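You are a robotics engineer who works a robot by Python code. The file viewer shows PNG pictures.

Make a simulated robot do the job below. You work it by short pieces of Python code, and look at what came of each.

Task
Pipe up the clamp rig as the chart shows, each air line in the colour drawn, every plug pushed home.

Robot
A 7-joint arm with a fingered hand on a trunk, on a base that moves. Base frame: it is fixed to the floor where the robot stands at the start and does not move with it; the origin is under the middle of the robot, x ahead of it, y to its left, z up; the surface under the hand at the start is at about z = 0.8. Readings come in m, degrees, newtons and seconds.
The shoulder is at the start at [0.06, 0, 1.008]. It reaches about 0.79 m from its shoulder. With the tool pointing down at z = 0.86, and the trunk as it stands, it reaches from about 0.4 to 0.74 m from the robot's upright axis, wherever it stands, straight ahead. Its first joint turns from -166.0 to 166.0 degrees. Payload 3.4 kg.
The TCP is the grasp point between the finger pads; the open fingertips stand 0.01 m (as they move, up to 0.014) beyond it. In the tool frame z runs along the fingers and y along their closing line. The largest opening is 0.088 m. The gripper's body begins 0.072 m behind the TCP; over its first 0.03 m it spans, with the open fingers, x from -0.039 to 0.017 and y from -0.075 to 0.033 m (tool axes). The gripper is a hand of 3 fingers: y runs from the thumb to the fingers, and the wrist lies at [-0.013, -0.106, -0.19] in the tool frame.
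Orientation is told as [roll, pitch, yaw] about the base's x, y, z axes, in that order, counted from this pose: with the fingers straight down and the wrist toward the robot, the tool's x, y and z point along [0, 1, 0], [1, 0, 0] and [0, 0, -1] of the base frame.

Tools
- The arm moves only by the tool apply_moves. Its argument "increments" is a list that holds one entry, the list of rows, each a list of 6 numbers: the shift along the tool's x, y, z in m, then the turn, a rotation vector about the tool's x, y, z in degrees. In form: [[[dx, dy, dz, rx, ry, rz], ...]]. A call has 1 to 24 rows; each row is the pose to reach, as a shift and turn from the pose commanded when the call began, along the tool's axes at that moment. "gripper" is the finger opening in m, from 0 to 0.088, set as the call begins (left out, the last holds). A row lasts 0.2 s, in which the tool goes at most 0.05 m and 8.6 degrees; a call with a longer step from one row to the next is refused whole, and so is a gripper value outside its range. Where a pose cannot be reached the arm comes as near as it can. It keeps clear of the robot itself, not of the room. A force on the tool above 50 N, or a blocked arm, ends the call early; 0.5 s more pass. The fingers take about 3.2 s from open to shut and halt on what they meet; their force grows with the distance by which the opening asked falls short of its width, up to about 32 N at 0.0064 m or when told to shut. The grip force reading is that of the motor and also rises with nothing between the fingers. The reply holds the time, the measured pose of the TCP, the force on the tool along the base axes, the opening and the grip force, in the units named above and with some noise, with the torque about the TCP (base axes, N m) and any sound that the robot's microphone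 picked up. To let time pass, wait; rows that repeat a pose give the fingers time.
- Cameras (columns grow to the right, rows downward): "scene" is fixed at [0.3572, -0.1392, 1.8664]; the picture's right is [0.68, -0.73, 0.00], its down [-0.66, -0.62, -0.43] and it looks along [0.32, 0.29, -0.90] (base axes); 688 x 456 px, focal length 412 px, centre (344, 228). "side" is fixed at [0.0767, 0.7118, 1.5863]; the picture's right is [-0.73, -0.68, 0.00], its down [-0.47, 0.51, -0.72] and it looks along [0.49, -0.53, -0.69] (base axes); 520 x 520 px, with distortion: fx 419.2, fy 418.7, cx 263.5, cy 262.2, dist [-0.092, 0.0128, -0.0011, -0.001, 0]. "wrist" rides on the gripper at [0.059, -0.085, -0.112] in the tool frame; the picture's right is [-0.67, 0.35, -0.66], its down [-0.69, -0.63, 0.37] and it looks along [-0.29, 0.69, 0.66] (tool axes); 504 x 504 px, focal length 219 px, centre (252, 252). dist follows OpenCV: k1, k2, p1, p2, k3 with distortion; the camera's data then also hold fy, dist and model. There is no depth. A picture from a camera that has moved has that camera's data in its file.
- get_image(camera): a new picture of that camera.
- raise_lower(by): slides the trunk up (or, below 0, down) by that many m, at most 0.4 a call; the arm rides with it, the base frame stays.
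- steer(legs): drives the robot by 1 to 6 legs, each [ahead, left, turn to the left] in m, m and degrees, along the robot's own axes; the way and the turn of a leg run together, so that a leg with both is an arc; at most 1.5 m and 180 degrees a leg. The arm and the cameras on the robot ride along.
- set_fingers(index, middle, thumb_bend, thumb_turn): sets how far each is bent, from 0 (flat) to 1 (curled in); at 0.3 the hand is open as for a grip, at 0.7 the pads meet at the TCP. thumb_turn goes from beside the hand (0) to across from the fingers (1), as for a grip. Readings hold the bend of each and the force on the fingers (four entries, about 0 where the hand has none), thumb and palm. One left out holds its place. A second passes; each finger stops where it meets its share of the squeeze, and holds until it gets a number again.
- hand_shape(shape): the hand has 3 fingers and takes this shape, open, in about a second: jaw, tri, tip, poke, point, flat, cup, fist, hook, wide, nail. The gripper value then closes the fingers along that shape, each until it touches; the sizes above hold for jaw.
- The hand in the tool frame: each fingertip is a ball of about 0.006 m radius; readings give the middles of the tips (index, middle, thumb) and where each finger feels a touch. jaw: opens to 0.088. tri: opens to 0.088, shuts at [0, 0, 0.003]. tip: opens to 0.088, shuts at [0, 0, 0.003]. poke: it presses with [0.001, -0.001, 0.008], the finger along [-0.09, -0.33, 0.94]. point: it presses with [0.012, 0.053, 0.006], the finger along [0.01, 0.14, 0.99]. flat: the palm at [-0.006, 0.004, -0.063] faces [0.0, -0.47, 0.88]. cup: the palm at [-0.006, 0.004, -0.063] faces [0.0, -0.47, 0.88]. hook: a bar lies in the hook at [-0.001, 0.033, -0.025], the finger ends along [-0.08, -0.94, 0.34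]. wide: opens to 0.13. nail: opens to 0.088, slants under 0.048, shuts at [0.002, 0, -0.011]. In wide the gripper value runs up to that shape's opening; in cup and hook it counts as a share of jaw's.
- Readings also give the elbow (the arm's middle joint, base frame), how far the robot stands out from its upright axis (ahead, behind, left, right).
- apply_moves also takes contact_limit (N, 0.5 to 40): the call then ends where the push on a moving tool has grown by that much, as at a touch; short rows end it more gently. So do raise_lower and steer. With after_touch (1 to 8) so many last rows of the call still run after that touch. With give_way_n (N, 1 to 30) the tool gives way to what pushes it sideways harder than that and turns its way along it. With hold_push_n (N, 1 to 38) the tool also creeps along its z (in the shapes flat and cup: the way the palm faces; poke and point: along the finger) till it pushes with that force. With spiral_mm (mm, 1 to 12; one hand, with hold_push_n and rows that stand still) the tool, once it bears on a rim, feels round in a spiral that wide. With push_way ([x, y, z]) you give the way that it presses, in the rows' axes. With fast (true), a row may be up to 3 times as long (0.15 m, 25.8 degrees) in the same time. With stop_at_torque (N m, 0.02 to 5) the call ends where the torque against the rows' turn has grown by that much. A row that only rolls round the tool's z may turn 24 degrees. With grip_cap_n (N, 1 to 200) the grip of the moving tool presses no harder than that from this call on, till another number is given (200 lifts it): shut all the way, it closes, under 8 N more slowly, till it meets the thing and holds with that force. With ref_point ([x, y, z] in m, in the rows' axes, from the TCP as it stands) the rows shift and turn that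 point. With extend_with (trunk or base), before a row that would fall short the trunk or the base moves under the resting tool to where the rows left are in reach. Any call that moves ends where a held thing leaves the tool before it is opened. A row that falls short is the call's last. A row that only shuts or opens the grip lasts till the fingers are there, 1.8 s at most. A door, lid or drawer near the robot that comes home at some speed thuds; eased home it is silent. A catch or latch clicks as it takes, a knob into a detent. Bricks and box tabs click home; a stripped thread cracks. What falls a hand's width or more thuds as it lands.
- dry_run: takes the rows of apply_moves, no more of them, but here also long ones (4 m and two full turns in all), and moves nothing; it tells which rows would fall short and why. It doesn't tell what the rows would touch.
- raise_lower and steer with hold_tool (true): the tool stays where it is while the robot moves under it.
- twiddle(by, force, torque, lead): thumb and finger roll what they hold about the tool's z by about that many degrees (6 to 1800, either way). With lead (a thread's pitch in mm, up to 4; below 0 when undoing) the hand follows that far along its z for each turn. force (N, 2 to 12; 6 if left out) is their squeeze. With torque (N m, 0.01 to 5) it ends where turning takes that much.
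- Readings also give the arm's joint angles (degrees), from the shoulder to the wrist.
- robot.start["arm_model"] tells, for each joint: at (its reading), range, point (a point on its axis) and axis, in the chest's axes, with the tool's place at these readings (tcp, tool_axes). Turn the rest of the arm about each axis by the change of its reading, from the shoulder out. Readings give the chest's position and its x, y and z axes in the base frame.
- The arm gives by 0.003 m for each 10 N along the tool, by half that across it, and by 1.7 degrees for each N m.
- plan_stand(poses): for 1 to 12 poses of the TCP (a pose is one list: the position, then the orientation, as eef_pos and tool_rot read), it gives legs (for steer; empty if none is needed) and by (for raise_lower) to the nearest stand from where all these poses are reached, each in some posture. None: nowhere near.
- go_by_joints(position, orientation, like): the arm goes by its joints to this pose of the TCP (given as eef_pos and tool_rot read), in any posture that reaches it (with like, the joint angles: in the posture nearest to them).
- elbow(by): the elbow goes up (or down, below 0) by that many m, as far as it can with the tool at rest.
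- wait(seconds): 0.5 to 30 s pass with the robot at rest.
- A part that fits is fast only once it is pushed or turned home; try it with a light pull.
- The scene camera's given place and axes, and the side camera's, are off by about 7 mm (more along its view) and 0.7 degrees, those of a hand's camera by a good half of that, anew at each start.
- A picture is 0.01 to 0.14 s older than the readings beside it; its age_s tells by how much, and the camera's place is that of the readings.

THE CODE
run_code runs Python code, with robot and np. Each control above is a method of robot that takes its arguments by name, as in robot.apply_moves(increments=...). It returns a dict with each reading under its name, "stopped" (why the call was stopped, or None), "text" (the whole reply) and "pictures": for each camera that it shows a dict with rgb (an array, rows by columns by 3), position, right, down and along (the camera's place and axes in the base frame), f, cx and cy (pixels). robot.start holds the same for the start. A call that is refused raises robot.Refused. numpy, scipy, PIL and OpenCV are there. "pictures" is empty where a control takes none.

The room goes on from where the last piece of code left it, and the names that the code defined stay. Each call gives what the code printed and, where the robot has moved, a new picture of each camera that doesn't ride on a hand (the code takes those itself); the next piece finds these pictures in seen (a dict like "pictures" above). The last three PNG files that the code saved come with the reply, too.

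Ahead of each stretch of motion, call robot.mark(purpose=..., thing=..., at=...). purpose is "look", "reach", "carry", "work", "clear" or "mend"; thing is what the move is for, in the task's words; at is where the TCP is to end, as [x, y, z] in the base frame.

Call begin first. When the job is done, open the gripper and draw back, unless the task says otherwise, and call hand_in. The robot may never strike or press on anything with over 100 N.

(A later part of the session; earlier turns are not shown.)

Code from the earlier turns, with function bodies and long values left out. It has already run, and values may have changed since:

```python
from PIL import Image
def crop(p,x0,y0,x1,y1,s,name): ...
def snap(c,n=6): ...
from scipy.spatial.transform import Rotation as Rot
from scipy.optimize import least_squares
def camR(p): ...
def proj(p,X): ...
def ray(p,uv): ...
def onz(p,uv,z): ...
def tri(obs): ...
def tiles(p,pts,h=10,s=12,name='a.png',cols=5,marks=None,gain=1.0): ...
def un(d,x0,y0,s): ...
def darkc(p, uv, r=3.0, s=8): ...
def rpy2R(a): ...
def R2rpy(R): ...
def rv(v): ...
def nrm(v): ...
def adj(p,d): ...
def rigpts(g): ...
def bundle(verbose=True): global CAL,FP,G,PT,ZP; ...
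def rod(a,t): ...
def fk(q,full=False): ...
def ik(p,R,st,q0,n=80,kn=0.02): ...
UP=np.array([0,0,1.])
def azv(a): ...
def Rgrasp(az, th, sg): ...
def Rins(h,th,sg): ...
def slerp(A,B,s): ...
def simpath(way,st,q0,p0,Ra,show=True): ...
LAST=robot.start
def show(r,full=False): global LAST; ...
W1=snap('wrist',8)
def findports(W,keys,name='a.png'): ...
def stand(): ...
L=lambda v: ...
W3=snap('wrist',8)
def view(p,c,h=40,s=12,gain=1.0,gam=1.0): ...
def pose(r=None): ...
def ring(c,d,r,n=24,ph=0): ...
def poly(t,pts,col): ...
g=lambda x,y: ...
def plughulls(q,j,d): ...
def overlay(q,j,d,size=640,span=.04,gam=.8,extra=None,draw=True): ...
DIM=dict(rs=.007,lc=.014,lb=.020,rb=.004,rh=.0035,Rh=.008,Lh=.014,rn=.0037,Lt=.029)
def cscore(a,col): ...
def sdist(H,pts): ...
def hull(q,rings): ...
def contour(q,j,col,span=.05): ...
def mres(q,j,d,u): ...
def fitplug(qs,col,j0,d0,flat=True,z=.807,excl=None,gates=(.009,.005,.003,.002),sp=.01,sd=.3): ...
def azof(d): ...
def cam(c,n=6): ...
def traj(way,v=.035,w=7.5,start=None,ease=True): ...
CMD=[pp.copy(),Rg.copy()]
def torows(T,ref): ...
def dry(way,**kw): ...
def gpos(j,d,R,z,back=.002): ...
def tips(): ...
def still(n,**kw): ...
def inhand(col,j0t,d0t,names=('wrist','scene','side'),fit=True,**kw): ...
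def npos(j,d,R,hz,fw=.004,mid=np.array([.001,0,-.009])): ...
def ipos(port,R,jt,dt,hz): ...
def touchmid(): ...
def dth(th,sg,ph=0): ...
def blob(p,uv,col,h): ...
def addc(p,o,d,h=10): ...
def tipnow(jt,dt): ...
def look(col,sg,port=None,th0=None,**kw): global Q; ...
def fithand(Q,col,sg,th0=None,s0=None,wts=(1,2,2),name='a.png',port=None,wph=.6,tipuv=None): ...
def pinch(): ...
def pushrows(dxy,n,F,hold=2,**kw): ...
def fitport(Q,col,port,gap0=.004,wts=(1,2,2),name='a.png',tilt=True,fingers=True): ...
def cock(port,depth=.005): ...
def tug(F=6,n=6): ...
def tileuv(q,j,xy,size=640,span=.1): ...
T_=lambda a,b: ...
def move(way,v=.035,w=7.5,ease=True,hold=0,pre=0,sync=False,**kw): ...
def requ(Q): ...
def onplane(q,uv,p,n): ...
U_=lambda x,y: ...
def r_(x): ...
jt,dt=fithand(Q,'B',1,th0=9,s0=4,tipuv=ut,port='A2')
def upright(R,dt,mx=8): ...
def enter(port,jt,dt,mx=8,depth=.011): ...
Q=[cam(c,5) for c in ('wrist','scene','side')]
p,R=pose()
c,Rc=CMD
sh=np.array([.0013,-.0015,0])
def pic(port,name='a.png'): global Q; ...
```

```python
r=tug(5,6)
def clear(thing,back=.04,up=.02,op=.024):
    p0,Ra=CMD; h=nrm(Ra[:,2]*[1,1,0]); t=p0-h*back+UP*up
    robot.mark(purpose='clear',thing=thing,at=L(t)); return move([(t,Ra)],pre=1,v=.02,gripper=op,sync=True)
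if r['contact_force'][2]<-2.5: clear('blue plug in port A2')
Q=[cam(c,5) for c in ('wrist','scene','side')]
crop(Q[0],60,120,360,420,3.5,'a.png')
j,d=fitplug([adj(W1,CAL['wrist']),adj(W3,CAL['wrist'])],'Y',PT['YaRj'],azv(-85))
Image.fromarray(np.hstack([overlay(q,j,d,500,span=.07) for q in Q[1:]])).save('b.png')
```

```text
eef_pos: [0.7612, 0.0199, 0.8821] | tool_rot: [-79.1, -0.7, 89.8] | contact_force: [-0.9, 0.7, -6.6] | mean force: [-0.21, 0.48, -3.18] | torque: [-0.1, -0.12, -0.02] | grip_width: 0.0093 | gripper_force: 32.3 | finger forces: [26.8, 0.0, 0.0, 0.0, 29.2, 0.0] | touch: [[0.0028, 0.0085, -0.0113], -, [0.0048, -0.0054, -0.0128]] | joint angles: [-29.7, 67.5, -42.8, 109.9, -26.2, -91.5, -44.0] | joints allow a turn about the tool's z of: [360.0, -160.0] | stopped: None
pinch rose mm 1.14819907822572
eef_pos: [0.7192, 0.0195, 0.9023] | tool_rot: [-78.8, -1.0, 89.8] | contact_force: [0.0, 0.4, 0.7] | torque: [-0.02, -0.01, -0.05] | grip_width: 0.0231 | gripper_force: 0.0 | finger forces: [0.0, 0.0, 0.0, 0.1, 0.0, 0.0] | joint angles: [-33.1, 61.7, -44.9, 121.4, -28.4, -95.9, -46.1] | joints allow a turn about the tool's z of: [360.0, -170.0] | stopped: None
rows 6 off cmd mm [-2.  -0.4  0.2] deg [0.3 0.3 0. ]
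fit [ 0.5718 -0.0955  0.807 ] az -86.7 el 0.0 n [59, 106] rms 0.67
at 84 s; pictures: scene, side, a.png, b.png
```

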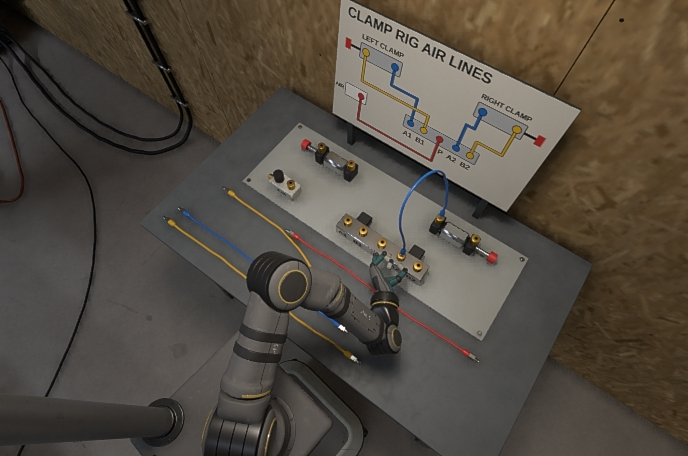

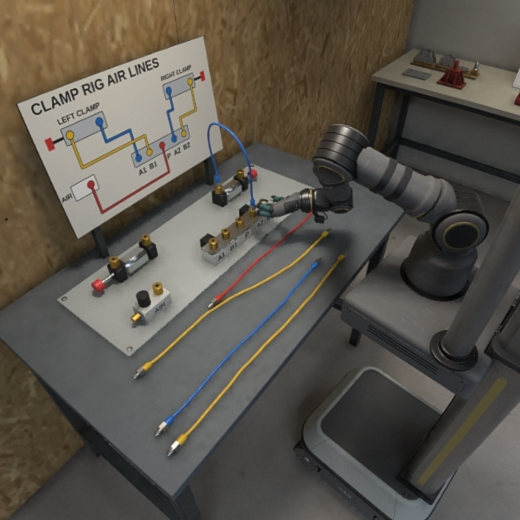

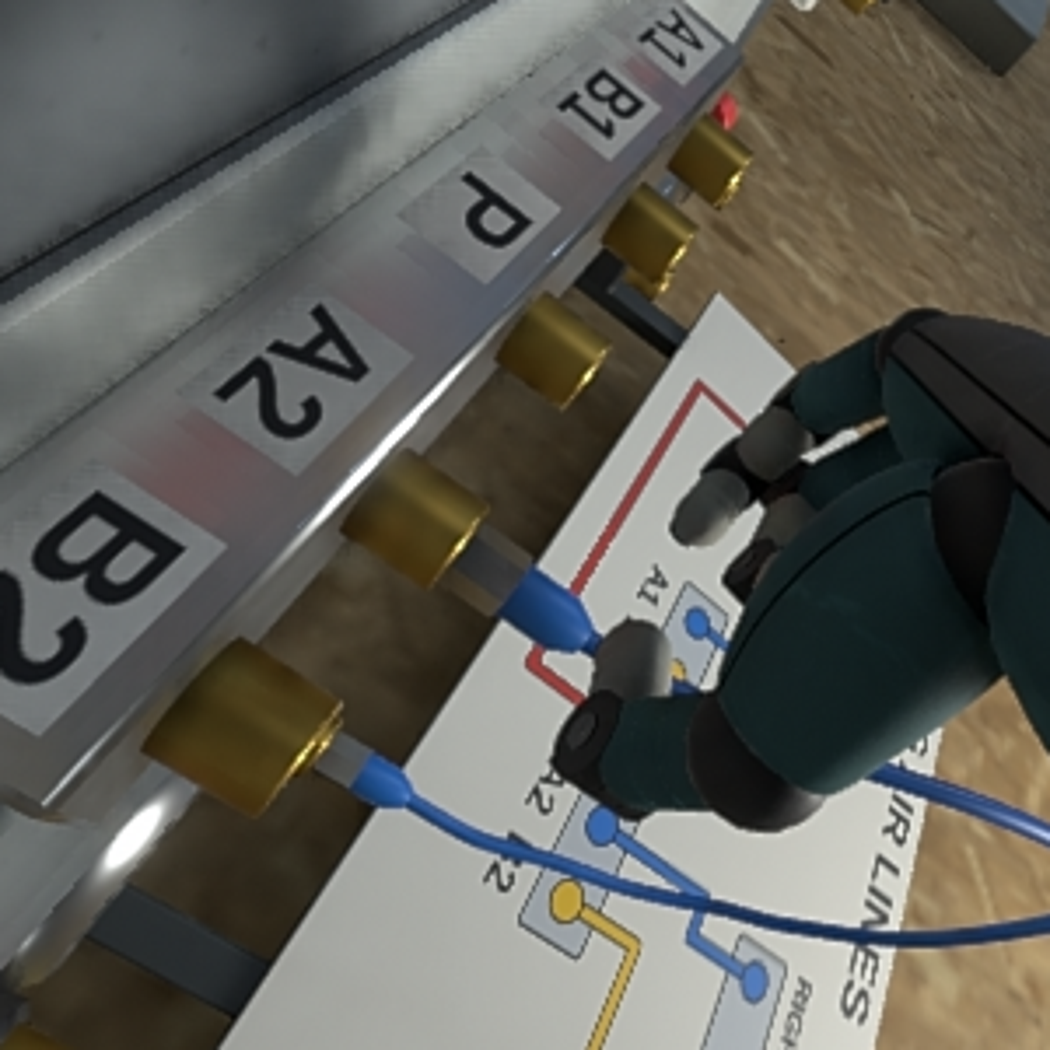

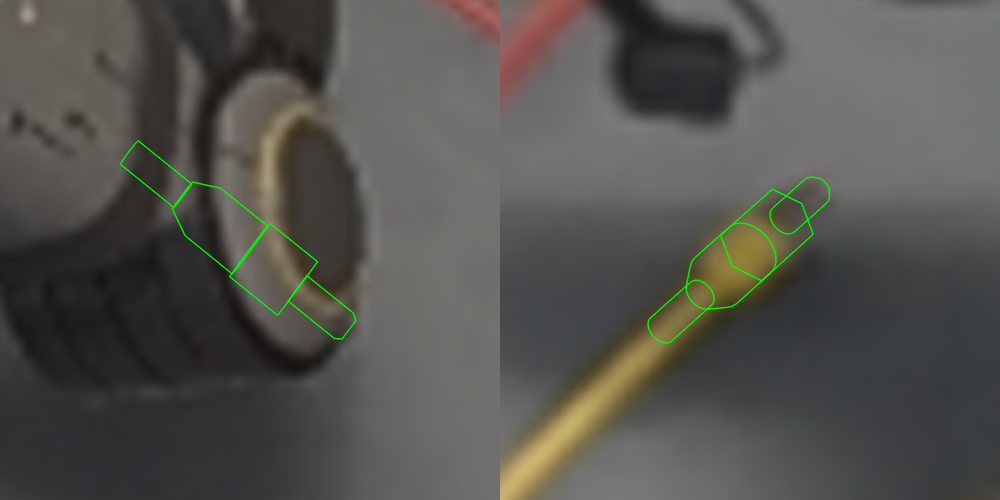

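```python
fitport(Q,'B','A2',.001,name=None); fitport(Q,'B','RB',.001,name=None)
Rg=Rgrasp(azof(d),16,-1); MID=np.array([.002,0,-.0113]); p0,Ra=CMD
ph=npos(j,d,Rg,.024,mid=MID)
robot.mark(purpose='reach',thing='yellow air line plug',at=L(npos(j,d,Rg,.007,mid=MID)))
way=[((.66,-.03,.915),slerp(Ra,Rg,.4)),(ph+[.01,.005,.04],slerp(Ra,Rg,.93)),(ph,Rg)]
Ri=Rins(55,16,-1)
dry(way+[(ph+[.01,-.03,.1],slerp(Rg,Ri,.25)),((.72,-.16,.98),slerp(Rg,Ri,.7)),(PT['RY']+[0,0,.05],Ri),(PT['RY']+[0.007,.007,.0],Ri)])
move(way,sync=True); print(LAST['fingertips'])
q=cam('wrist'); j,d=fitplug([q],'Y',j,d,z=.8075); Image.fromarray(overlay(q,j,d,700)).save('a.png')
```

```text
A2 gap mm 0.3 tilt [-0.5  2.7] [ 0.  -0.  -1.2 -0.  -0.  -0.6  0.1 -0.  -0.8] [80, 1, 18] rms 0.19
RB gap mm 1.8 tilt [-1.1 -2. ] [ 0.  -0.  -0.5  0.  -0.1 -0.8 -0.   0.1 -0.2] [60, 14, 27] rms 0.18
33 would fall short: row 8 (row 8: joint 4 at its end (1 is at the shoulder); short by 0.018 m and 7.0 degrees; another posture of the arm reaches the last pose; with extend_with the robot looks for a place from which the rows are in reach)
fingertips at the last pose, as now bent (base frame): [[0.93, -0.101, 0.877], [0.896, -0.114, 0.877], [0.9, -0.082, 0.878]]
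eef_pos: [0.6305, -0.0618, 0.9024] | tool_rot: [-38.9, -12.4, 35.6] | contact_force: [0.1, -0.1, -0.8] | torque: [0.0, 0.02, 0.05] | grip_width: 0.0231 | gripper_force: 0.1 | finger forces: [0.1, 0.1, 0.0, 0.0, 0.0, 0.0] | joint angles: [-41.4, 27.5, -47.9, 146.6, -16.3, -50.9, -17.8] | out of reach, approached as far as the arm can: row 10 (row 10: joint 4 at its end (1 is at the shoulder); short by 0.009 m and 4.0 degrees) | joints allow a turn about the tool's z of: [0.0, -320.0] | stopped: None
rows 16 off cmd mm [58.1 42.7 88.7] deg [-17.6 -19.3  29.3]
[[0.0009, 0.0185, -0.0095], [-0.0067, -0.0027, -0.0393], [0.0017, -0.0176, -0.0123]]
fit [ 0.5712 -0.0977  0.8075] az -85.6 el 0.0 n [219] rms 1.41
at 87 s; pictures: scene, side, a.png
```

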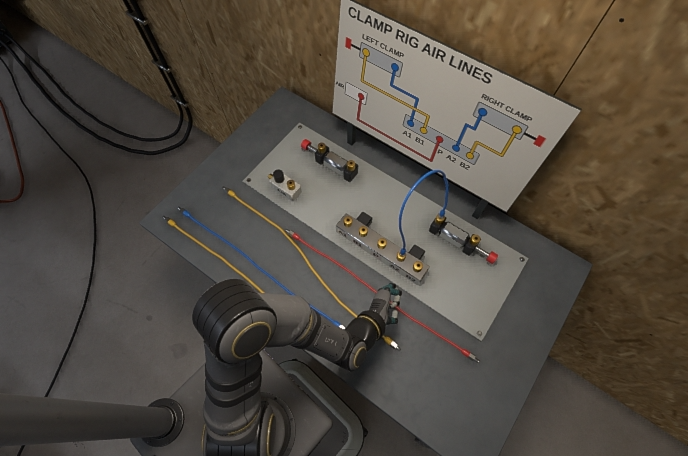

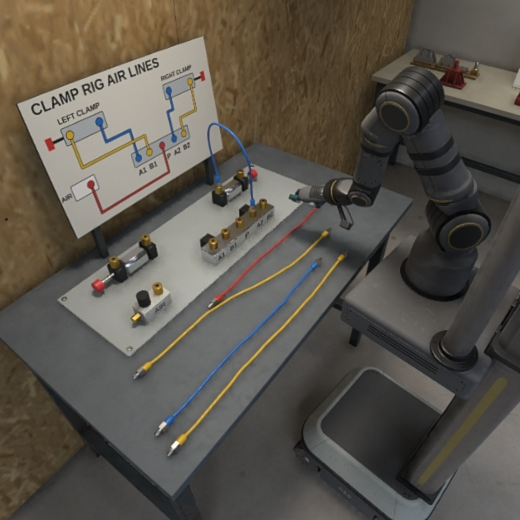

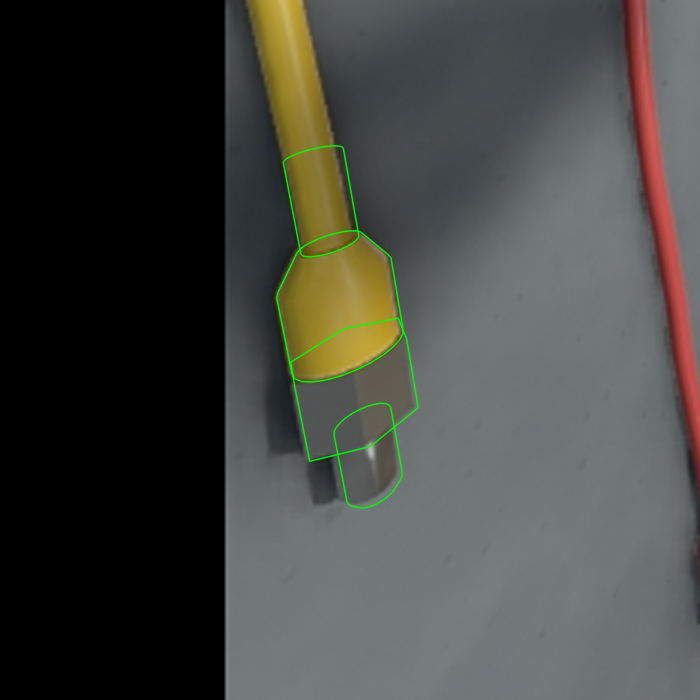

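```python
def dry(way,**kw):
    T=traj(way,start=tuple(CMD),**kw); idx=np.unique(np.linspace(0,len(T)-1,min(24,len(T))).round().astype(int))
    t=robot.dry_run(increments=[torows([T[i] for i in idx],CMD)])['text'].split('\n')[0]; ok=t.startswith('every row')
    if not ok: print(len(T),t)
    return ok
def move(way,v=.035,w=7.5,ease=True,hold=0,pre=0,sync=False,**kw):
    assert dry(way),'dry run failed'
    T=[tuple(CMD)]*pre+traj(way,v,w,tuple(CMD),ease); T+=[T[-1]]*hold; k=int(np.ceil(len(T)/24)); m=int(np.ceil(len(T)/k))
    for i in range(0,len(T),m):
        r=robot.apply_moves(increments=[torows(T[i:i+m],CMD)],**kw); show(r); CMD[:]=T[i:i+m][-1]
        if r['stopped'] or 'out of reach' in r['text']: CMD[:]=pose(); break
    p,R=pose(); print('rows',len(T),'off cmd mm',((p-CMD[0])*1000).round(1),'deg',np.degrees(Rot.from_matrix(R@CMD[1].T).as_rotvec()).round(1))
    if sync: CMD[:]=pose()
    return r
def show(r,full=False):
    global LAST; LAST=r
    if full: print(r['text']); return r
    skip=('clock','shape','bend','elbow','trunk travel','robot x','stands out','chest','fingertips','joints allow')
    print(' | '.join(l[:110] for l in r['text'].split('\n') if not l.startswith(skip))); return r
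DIM['rh']=.0031
j=np.array([.5713,-.0965,.807]); d=azv(-86)
Rg=Rgrasp(azof(d),16,-1); ph=npos(j,d,Rg,.022,mid=MID); p0,Ra=CMD
way=[((.615,-.085,.865),slerp(Ra,Rg,.6)),(ph+[.004,0,.015],slerp(Ra,Rg,.97)),(ph,Rg)]
print(dry(way+[(ph+[.03,-.04,.09],slerp(Rg,Ri,.2)),((.74,-.16,.98),slerp(Rg,Ri,.7)),(PT['RY']+[0,0,.05],Ri),(PT['RY']+[0.007,.007,.0],Ri)]))
move(way,v=.025,sync=True)
q=cam('wrist'); j1,d1=fitplug([q],'Y',j,d,z=.8075); Image.fromarray(overlay(q,j1,d1,700)).save('a.png')
```

```text
True
eef_pos: [0.5713, -0.1051, 0.8121] | tool_rot: [-16.1, 0.0, 3.6] | contact_force: [0.0, -0.2, 0.2] | torque: [-0.02, 0.03, 0.01] | grip_width: 0.0231 | gripper_force: 0.0 | finger forces: [0.1, 0.1, 0.0, 0.0, 0.0, 0.0] | joint angles: [-24.9, 35.3, -35.4, 141.9, -15.3, -32.3, 8.6]
rows 9 off cmd mm [-0.6  0.4  0.4] deg [-0.1 -0.  -0.4]
fit [ 0.569  -0.0953  0.8075] az -84.2 el 0.0 n [142] rms 0.58
at 89 s; pictures: scene, side, a.png
```

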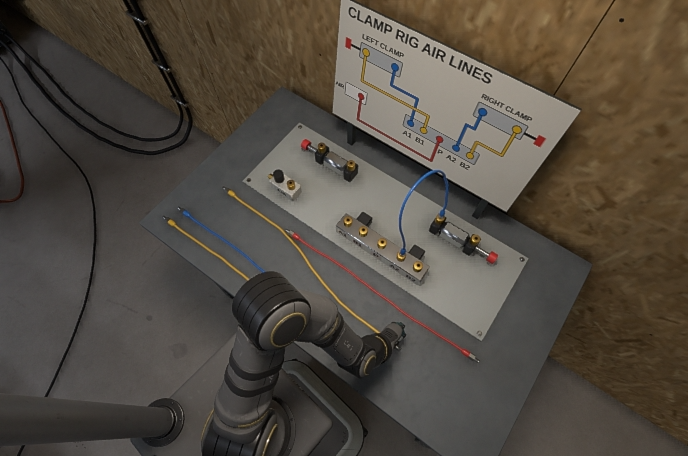

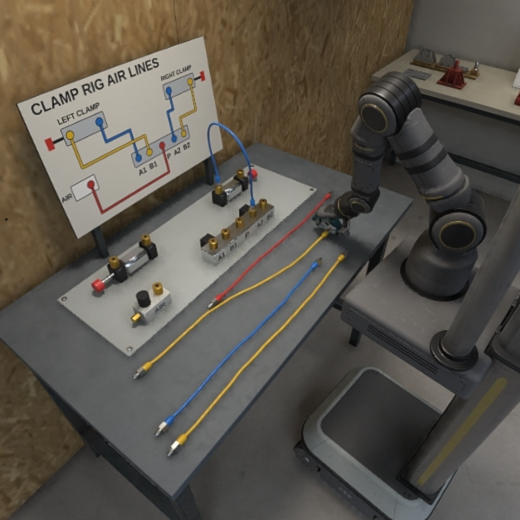

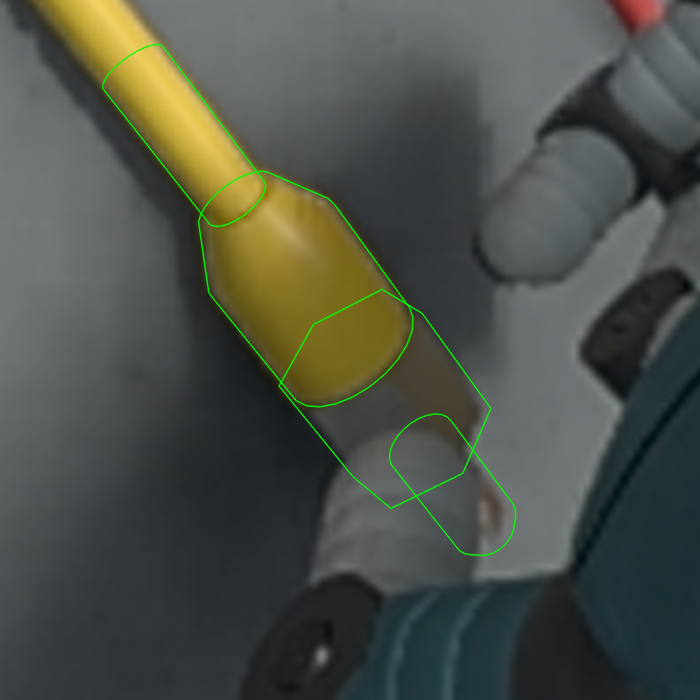

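```python
def roll(R,a): return rv(nrm(np.cross(R[:,1],UP))*np.radians(a))@R
def grab(j,d,lean,sg,fw=.003,rl=4):
    ft=np.array(LAST['fingertips']); mid=(ft[0]+ft[2])/2
    Rg=roll(Rgrasp(azof(d),lean,sg),rl); pe=npos(j,d,Rg,.003,fw=fw,mid=mid)
    move([(pe+UP*.013,Rg),(pe,Rg)],v=.004,w=4,contact_limit=3); print(tips()[[0,2]])
    r=still(4,gripper=0.0,grip_cap_n=5,hold_push_n=3,push_way=L(Rg.T@-UP)); print(r['fingertips'],tips()[[0,2]]); CMD[:]=pose()
def lift(thing,port,h=.03):
    robot.mark(purpose='carry',thing=thing,at=L(PT[port]+[0,0,.01]))
    move([(CMD[0]+[0,0,h],CMD[1])],v=.008,grip_cap_n=200,gripper=0.0,pre=1); print(LAST['fingertips'])
j=(j+2*j1)/3; d=azv(-85)
grab(j,d,16,-1)
if LAST['grip_width']>.008: lift('yellow air line plug to the right clamp','RY')
jt,dt=look('Y',-1)
```

```text
eef_pos: [0.5721, -0.1025, 0.798] | tool_rot: [-16.0, -3.9, 5.6] | contact_force: [0.8, 0.3, 2.1] | torque: [0.01, 0.04, -0.01] | grip_width: 0.0234 | gripper_force: 0.1 | finger forces: [0.0, 0.0, 0.1, 0.0, 1.4, 0.1] | touch: [-, -, [0.0058, -0.0201, -0.0054]] | joint angles: [-24.9, 41.6, -34.7, 142.5, -13.4, -42.6, 9.3] | stopped in row 7: the force on the tool changed by as much as was asked; the commanded pose now lies on the ro
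rows 7 off cmd mm [0. 0. 0.] deg [0. 0. 0.]
[[ 0.5895 -0.0973  0.8081]
 [ 0.5534 -0.0993  0.8081]]
eef_pos: [0.5712, -0.1028, 0.7965] | tool_rot: [-16.0, -3.9, 5.6] | contact_force: [-0.7, -0.6, 3.5] | mean force: [-1.34, -0.31, 3.05] | torque: [0.02, 0.03, 0.02] | grip_width: 0.0119 | gripper_force: 5.0 | finger forces: [4.8, 0.1, 0.1, 0.1, 7.4, 0.0] | touch: [[0.0038, 0.0062, -0.0103], -, [0.0029, -0.0114, -0.0098]] | joint angles: [-24.8, 41.8, -34.6, 142.6, -13.2, -42.9, 9.3]
[[0.0023, 0.0104, -0.0108], [-0.0073, -0.0039, -0.0469], [0.0026, -0.0136, -0.0112]] [[ 0.5804 -0.0967  0.8069]
 [ 0.5565 -0.0986  0.8056]]
eef_pos: [0.5709, -0.1028, 0.826] | tool_rot: [-16.0, -3.9, 5.6] | contact_force: [0.9, -0.4, -0.2] | torque: [0.02, -0.01, -0.01] | grip_width: 0.0074 | gripper_force: 32.1 | finger forces: [26.3, 0.0, 0.2, 0.0, 26.2, 0.0] | touch: [[0.0016, 0.0058, -0.0111], -, [0.0035, -0.009, -0.0113]] | joint angles: [-26.8, 32.8, -37.9, 145.3, -15.9, -37.2, 7.5]
rows 7 off cmd mm [-0.3  0.  -0.5] deg [0. 0. 0.]
[[0.0036, 0.0089, -0.0117], [-0.007, -0.0016, -0.0492], [0.0031, -0.0115, -0.0125]]
hand fit [-0.3  0.2  0.3 16.5  0.1 -0.  -0.   0.4 -0.4 -0.8  0.  -0.4] perp -0.6 n [112, 0, 20] rms 0.31 d [ 0.1    -0.9949 -0.0085] tip [ 0.5714 -0.1256  0.8366]
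at 95 s; pictures: scene, side, a.png
```

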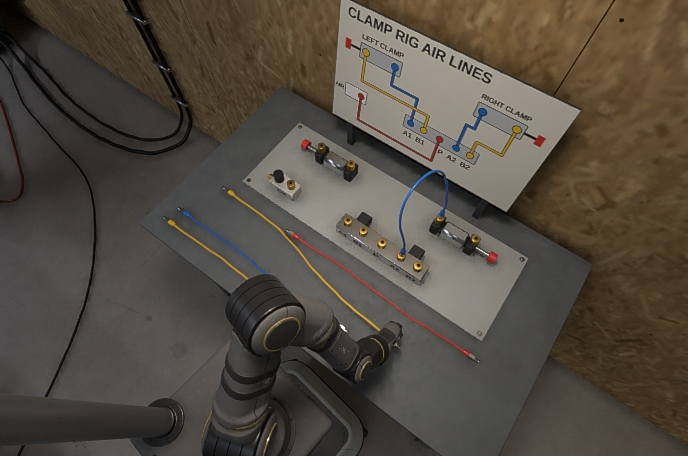

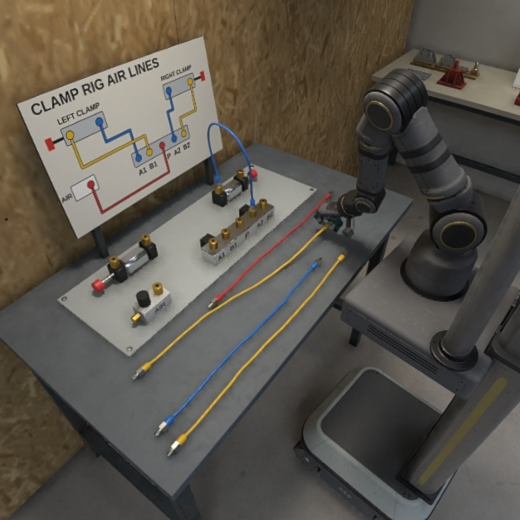

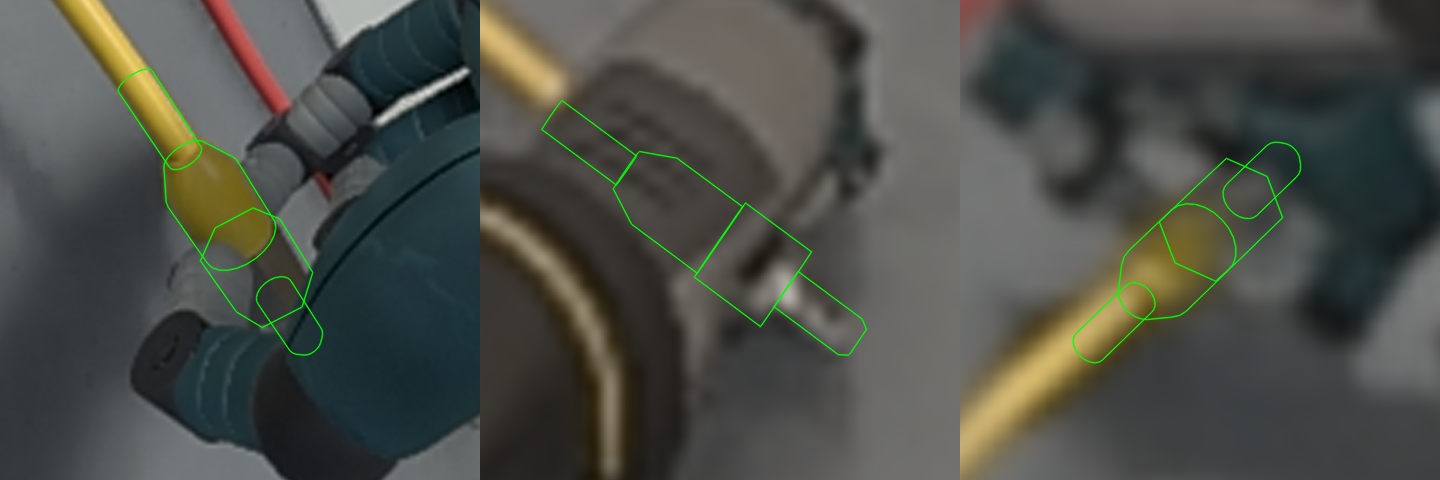

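```python
Ri=Rins(52,16.5,-1); p0,Ra=CMD; pe=ipos('RY',Ri,jt,dt,.02)
way=[(p0+[.035,-.05,.075],slerp(Ra,Ri,.2)),((.75,-.16,.965),slerp(Ra,Ri,.7)),(pe+[-.02,-.008,.02],slerp(Ra,Ri,.97)),(pe,Ri)]
move(way,v=.03,w=6.5); print(LAST['fingertips'])
jt,dt=look('Y',-1,'RY'); crop(Q[0],0,0,504,504,2,'b.png')
```

```text
eef_pos: [0.9186, -0.0845, 0.9149] | tool_rot: [73.5, -0.1, -37.9] | contact_force: [0.3, 0.1, -0.4] | torque: [-0.02, -0.03, -0.01] | grip_width: 0.0073 | gripper_force: 32.0 | finger forces: [26.7, 0.1, 0.0, 0.0, 26.9, 0.0] | touch: [[0.0013, 0.005, -0.0107], -, [0.0031, -0.0089, -0.011]] | joint angles: [12.8, 71.8, -6.8, 59.9, -48.2, -41.1, 120.1]
rows 20 off cmd mm [-1.5 -0.8 -0.5] deg [-0.1 -0.1  0.1]
[[0.0036, 0.0089, -0.0117], [-0.007, -0.0016, -0.0492], [0.0017, -0.0121, -0.0123]]
hand fit [ 0.8 -0.7 -1.  18.3  4.1 -0.7  0.   0.2 -0.2  0.5 -0.5 -0.2] perp -0.3 n [115, 14, 11] rms 0.52 d [ 0.0773 -0.0209 -0.9968] tip [ 0.9129 -0.0914  0.8928]
tip-port mm [ 0.412   0.2898 19.992 ]
at 100 s; pictures: scene, side, a.png, b.png
```

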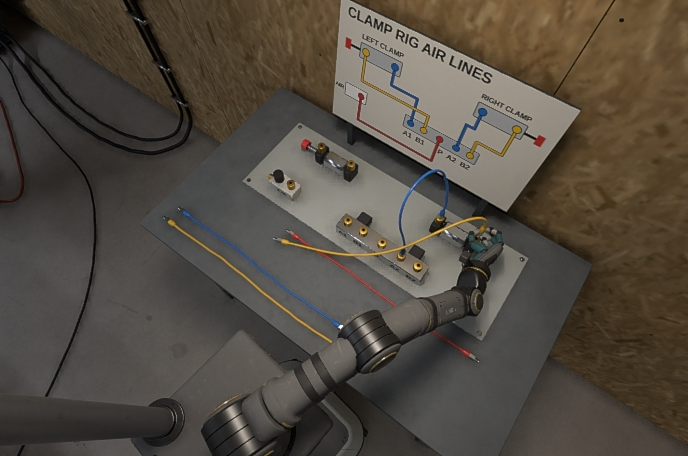

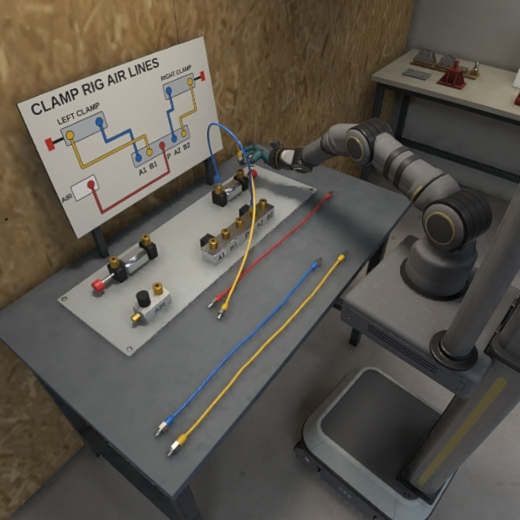

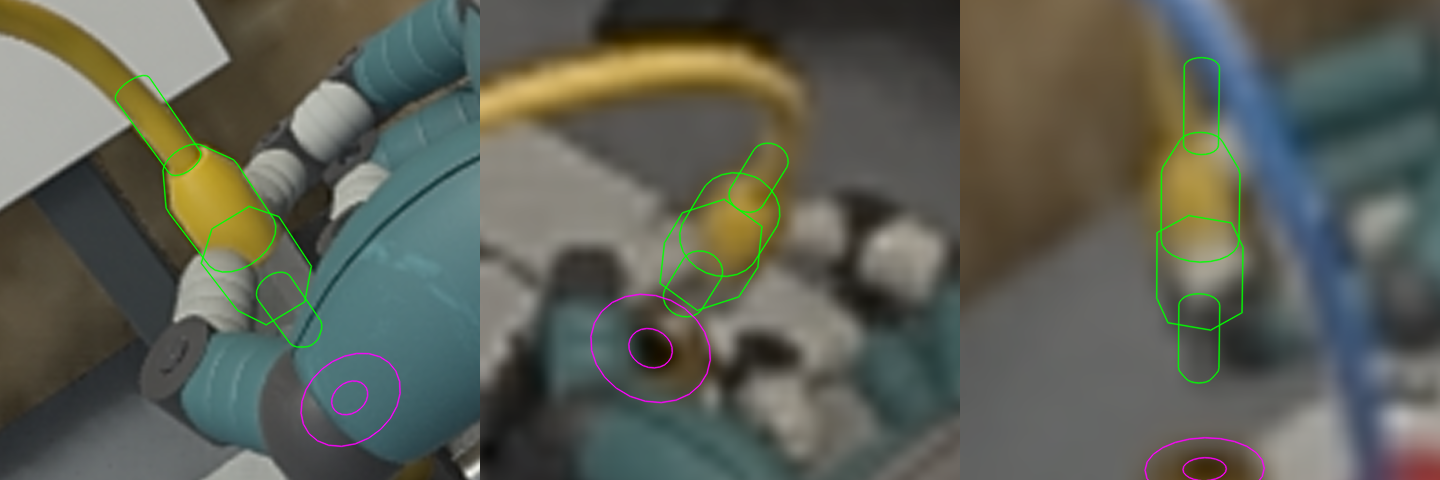

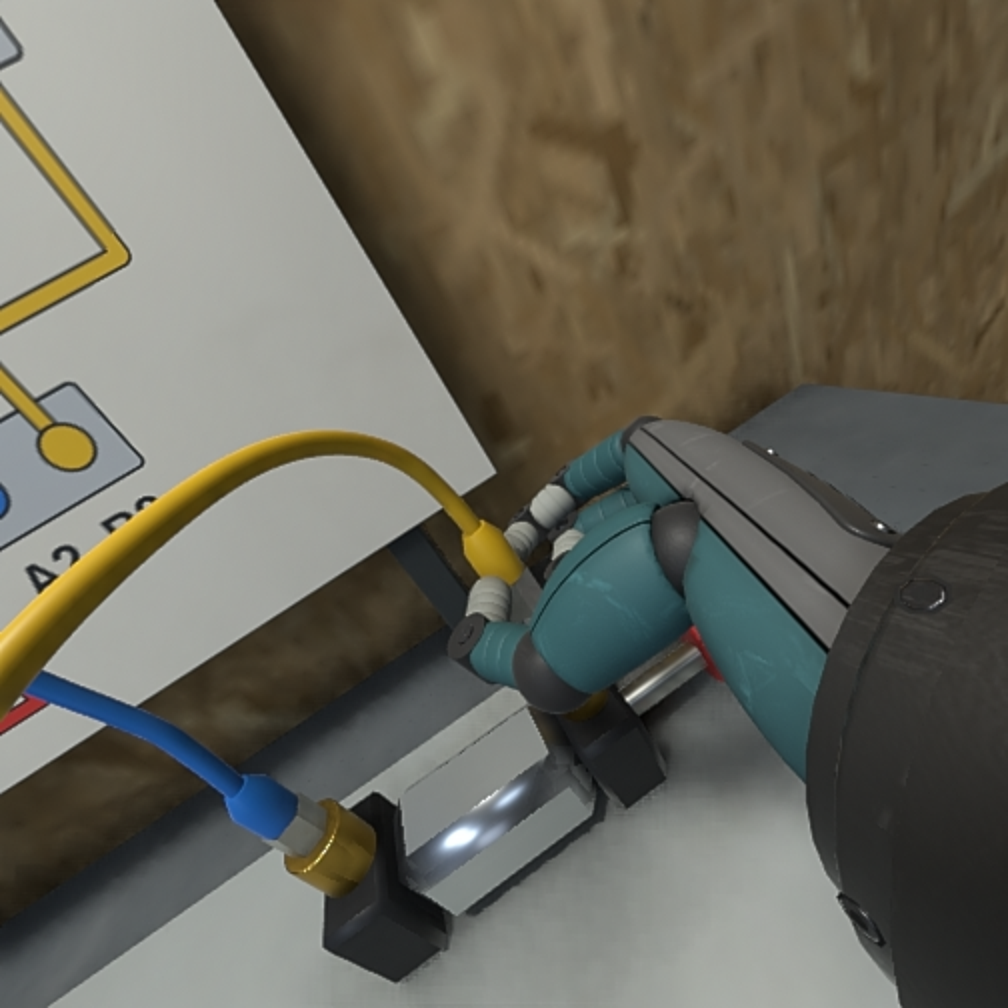

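```python
def cscore(a,col):
    a=a.astype(float); r,g,b=a[...,0],a[...,1],a[...,2]; s=r+g+b+25
    if col=='B': return np.minimum((b-r)/s/.17,(b-g)/s/.085)
    if col=='Y': return np.minimum((g-b)/s/.17,(g-b)/50)
    if col=='R': return (r-g)/s/.19
jt,dt=fithand(Q,'Y',-1,port='RY'); print((tipnow(jt,dt)-PT['RY'])*1000); p,R=pose()
Image.fromarray(np.hstack([overlay(Q[0],p+R@jt,R@dt,760,span=.04),overlay(Q[0],PT['RB']+UP*.0145,-UP,760,span=.03,extra=[ring(PT['RB']-UP*.001,UP,.011),ring(PT['RB']-UP*.022,UP,.011)])])).save('b.png')
```

```text
hand fit [ 0.4 -0.9 -0.8 17.7  3.8 -0.3  0.   0.4  0.7 -0.9 -0.7 -0.6] perp -0.6 n [109, 10, 11] rms 0.41 d [ 0.0674 -0.0254 -0.9974] tip [ 0.9125 -0.0916  0.8923]
[-0.0633  0.1115 19.5541]
at 100 s; pictures: a.png, b.png
```

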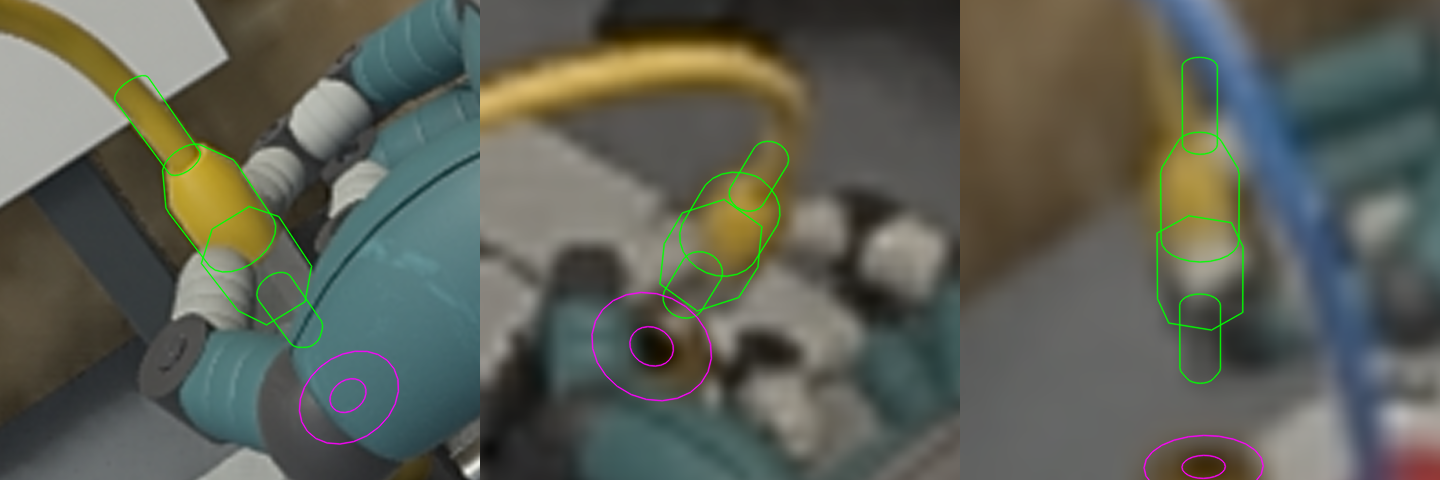

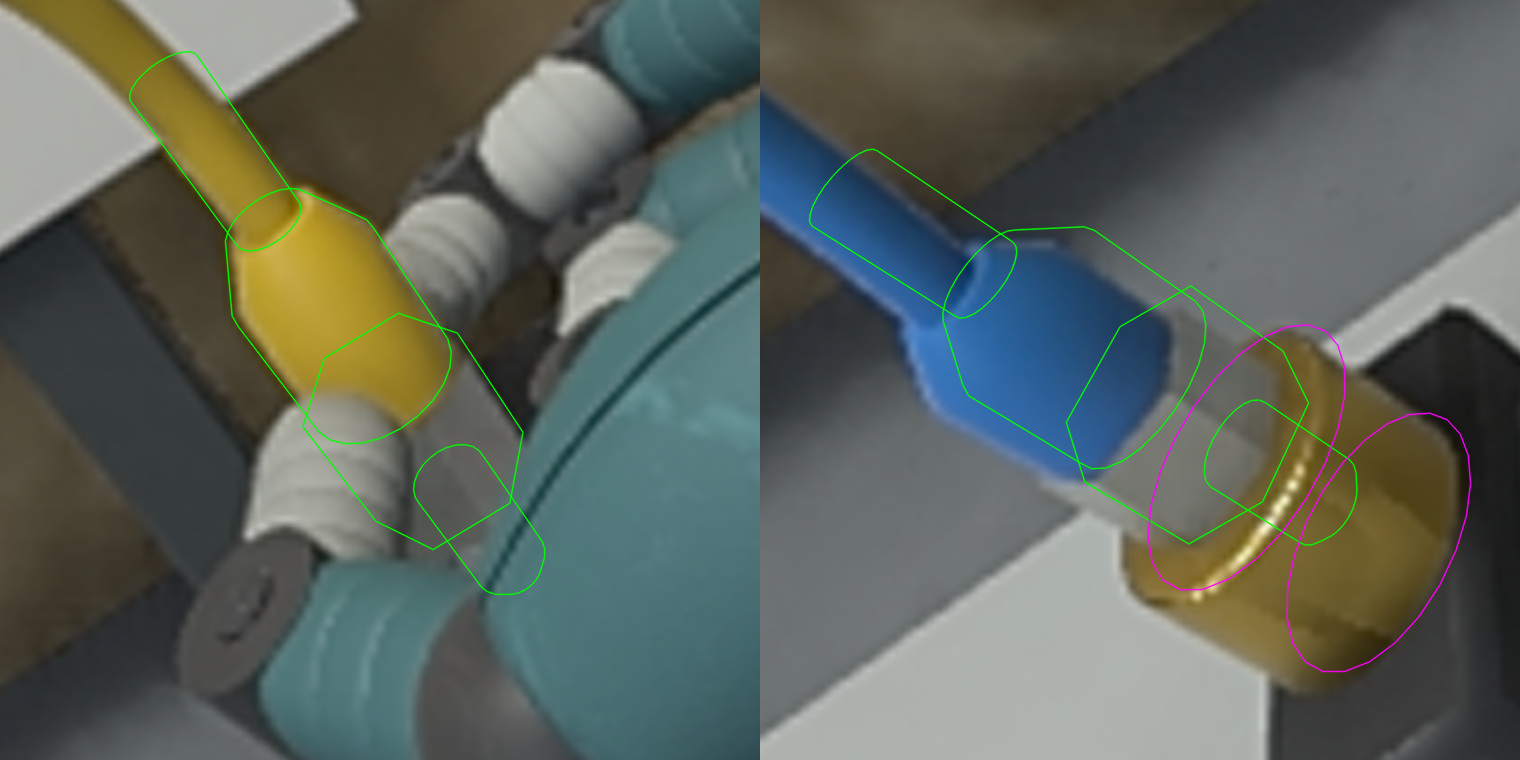

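```python
q=Q[0]; jb=PT['RB']+UP*.0145
t,f=view(q,proj(q,PT['RB']+UP*.004),36,14,gam=.8); Image.fromarray(t).save('a.png')
U_=lambda x,y:tileuv(q,jb,(x-760,y),760,.03)
sil=np.array([U_(1122,545),U_(1130,590),U_(1200,635),U_(1270,677),U_(1312,338),U_(1380,385),U_(1440,428),U_(1275,336)])
rim=np.array([U_(1200,595),U_(1245,555),U_(1285,505),U_(1305,460)])
def r_(x):
    c=PT['RB']+x*1e-3; H=hull(q,[ring(c,UP,.0100,48),ring(c-UP*.001,UP,.0108,48),ring(c-UP*.022,UP,.0108,48)]); H2=hull(q,[ring(c-UP*.0004,UP,.0105,48)])
    return np.r_[sdist(H,sil),sdist(H2,rim),x*.15]
s=least_squares(r_,np.zeros(3)); print(s.x,s.fun.round(1))
keep=PT['RB'].copy(); PT['RB']=keep+s.x*1e-3; fitport([q],'B','RB',.001,name='b.png',fingers=False); PT['RB']=keep
```

```text
[-5.7441 -4.1428  6.9768] [ 0.3  0.3  0.   0.4  0.3  0.5  0.6 -0.3  0.3 -0.2  0.1 -0.2 -0.9 -0.6  1. ]
RB gap mm -0.6 tilt [-2.8 -4.7] [ 0.1 -0.1 -0.6] [133] rms 0.57
at 100 s; pictures: a.png, b.png
```

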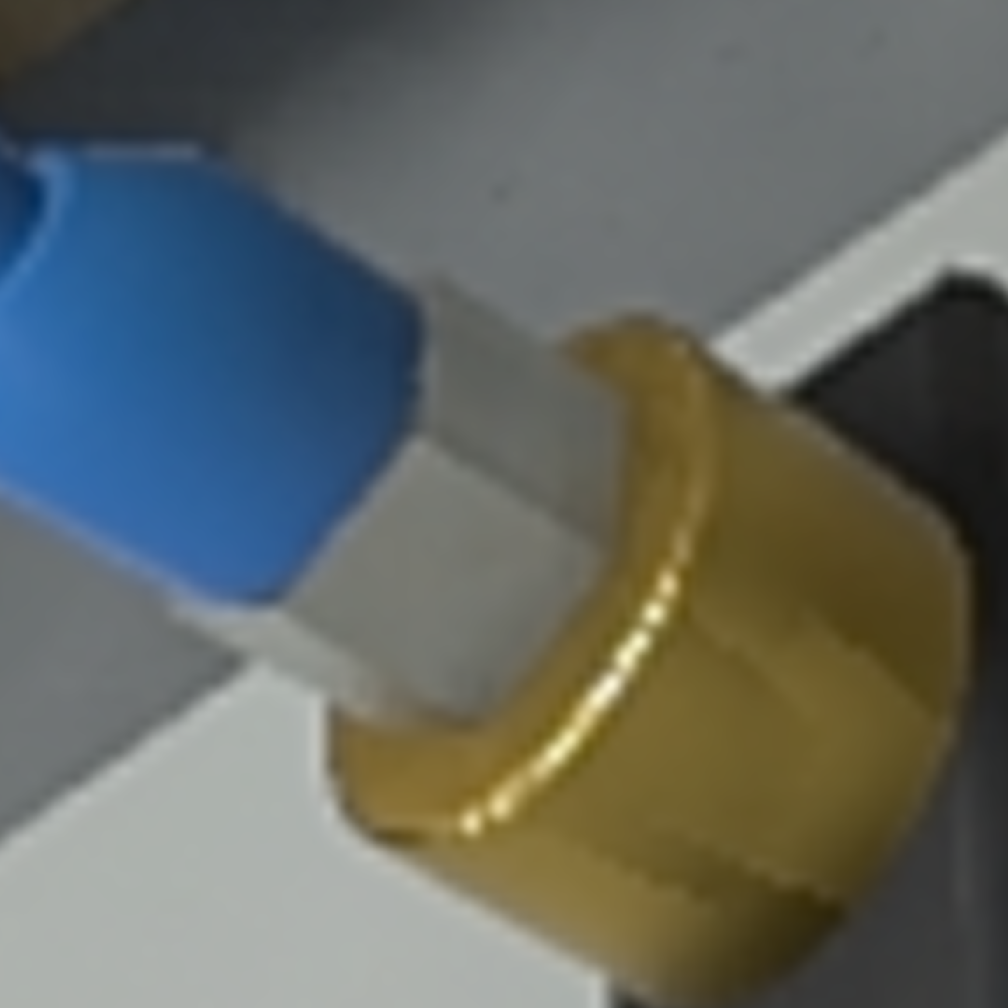

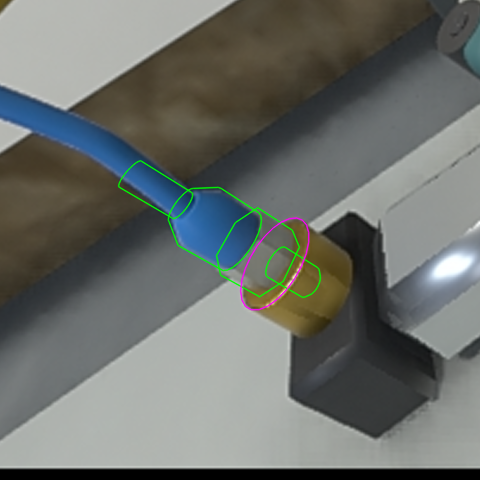

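```python
def enter(port,jt,dt,mx=8,depth=.012,off=(0,0)):
    o=np.r_[off,0]*1e-3
    p,R=pose(); e=p-CMD[0]; Rn=upright(R,dt,mx); Rc=Rn@R.T@CMD[1]
    move([(ipos(port,Rn,jt,dt,.007)+o-e,Rc)],v=.005,w=4,contact_limit=5)
    t=tipnow(jt,dt)-PT[port]-o; print('tip-aim',(t*1000).round(1))
    c=CMD[0]-np.r_[t[:2],0]; Rc=CMD[1]
    move([(c-UP*(t[2]-.002),Rc),(c-UP*(t[2]+depth),Rc)],v=.0025,ease=False,contact_limit=7)
robot.mark(purpose='work',thing='yellow plug into the right clamp port',at=L(PT['RY']+[.007,.007,.007]))
enter('RY',jt,dt,mx=2,off=(-1.1,1.0)); pic('RY')
```

```text
eef_pos: [0.9201, -0.0842, 0.9026] | tool_rot: [73.2, 1.9, -38.0] | contact_force: [0.6, 0.3, -0.8] | torque: [-0.02, -0.04, -0.02] | grip_width: 0.0073 | gripper_force: 31.7 | finger forces: [26.7, 0.0, 0.0, 0.0, 26.8, 0.0] | touch: [[0.0014, 0.0065, -0.0094], -, [0.003, -0.0083, -0.0114]] | joint angles: [12.9, 73.3, -6.7, 58.3, -50.1, -40.1, 122.8]
rows 5 off cmd mm [ 0.3 -1.1 -0.1] deg [ 0.2 -0.2  0. ]
tip-aim [ 1.8 -0.2  7.3]
eef_pos: [0.9189, -0.0841, 0.8943] | tool_rot: [73.2, 1.9, -38.0] | contact_force: [0.1, -0.9, 1.3] | torque: [-0.04, -0.02, 0.01] | grip_width: 0.0073 | gripper_force: 31.8 | finger forces: [27.0, 0.0, 0.0, 0.0, 27.0, 0.0] | touch: [[0.0013, 0.0063, -0.01], -, [0.0029, -0.008, -0.0105]] | joint angles: [13.1, 74.3, -6.5, 57.9, -49.6, -40.3, 122.0] | stopped in row 6: the force on the tool changed by as much as was asked; the commanded pose now lies on the ro
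rows 8 off cmd mm [0. 0. 0.] deg [0. 0. 0.]
tip-port [-0.5  0.9 -1. ] pinch-port [-0.9 -0.2 28.1] [[0.0036, 0.0089, -0.0117], [-0.007, -0.0016, -0.0492], [0.0027, -0.0112, -0.0124]]
socket moment [-0.006 -0.026  0.003] move top toward [-0.026  0.006  0.   ]
at 103 s; pictures: scene, side, a.png
```

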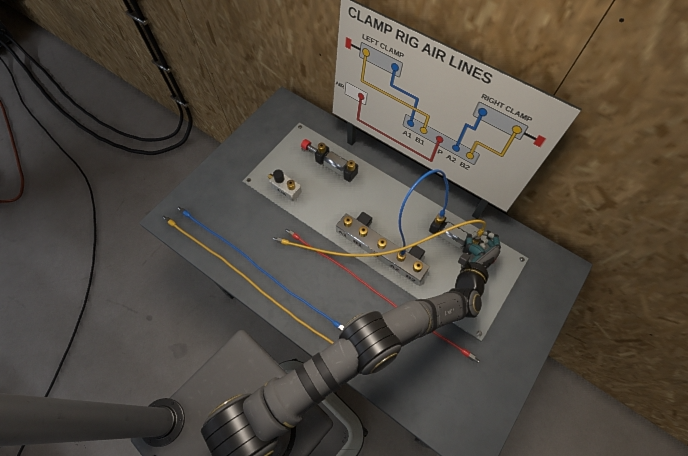

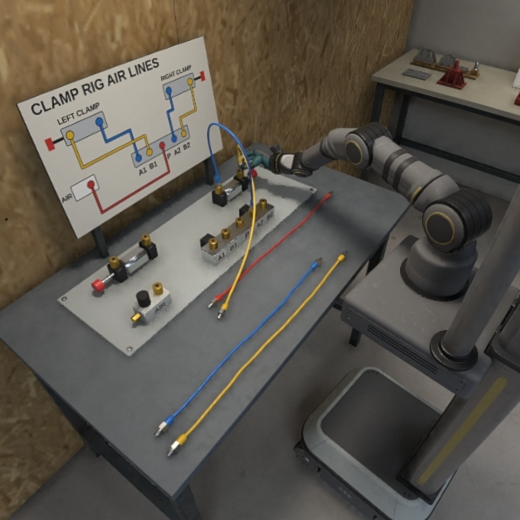

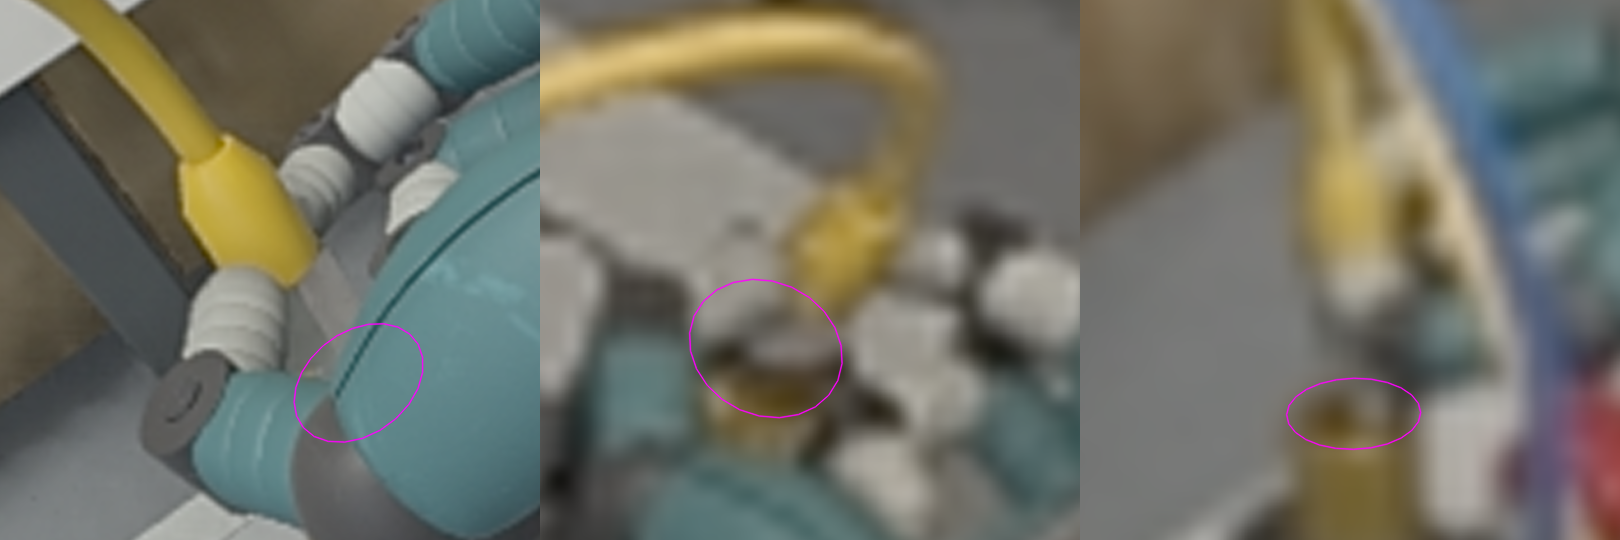

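```python
def hop(sh):
    c,Rc=CMD; sh=np.r_[sh,0]*1e-3
    move([(c+sh+UP*.0015,Rc),(c+sh-UP*.001,Rc),(c+sh-UP*.009,Rc)],v=.002,ease=False,contact_limit=7)
hop((.7,2.0)); pic('RY')
```

```text
eef_pos: [0.9178, -0.0818, 0.8959] | tool_rot: [73.1, 1.9, -38.0] | contact_force: [-0.6, 1.2, 2.0] | torque: [-0.05, 0.02, 0.01] | grip_width: 0.0064 | gripper_force: 31.8 | finger forces: [27.7, 0.1, 0.0, 0.0, 28.1, 0.0] | touch: [[0.002, 0.0062, -0.0105], -, [0.003, -0.0089, -0.0111]] | joint angles: [12.9, 74.2, -6.3, 58.1, -49.5, -40.1, 121.7] | stopped in row 6: the force on the tool changed by as much as was asked; the commanded pose now lies on the ro
rows 7 off cmd mm [0. 0. 0.] deg [0. 0. 0.]
tip-port [-1.6  3.2  0.7] pinch-port [-2.   2.7 29.3] [[0.0023, 0.0085, -0.01], [-0.007, -0.0016, -0.0492], [0.0036, -0.0116, -0.013]]
socket moment [-0.064 -0.007  0.022] move top toward [-0.007  0.064  0.   ]
at 105 s; pictures: scene, side, a.png
```

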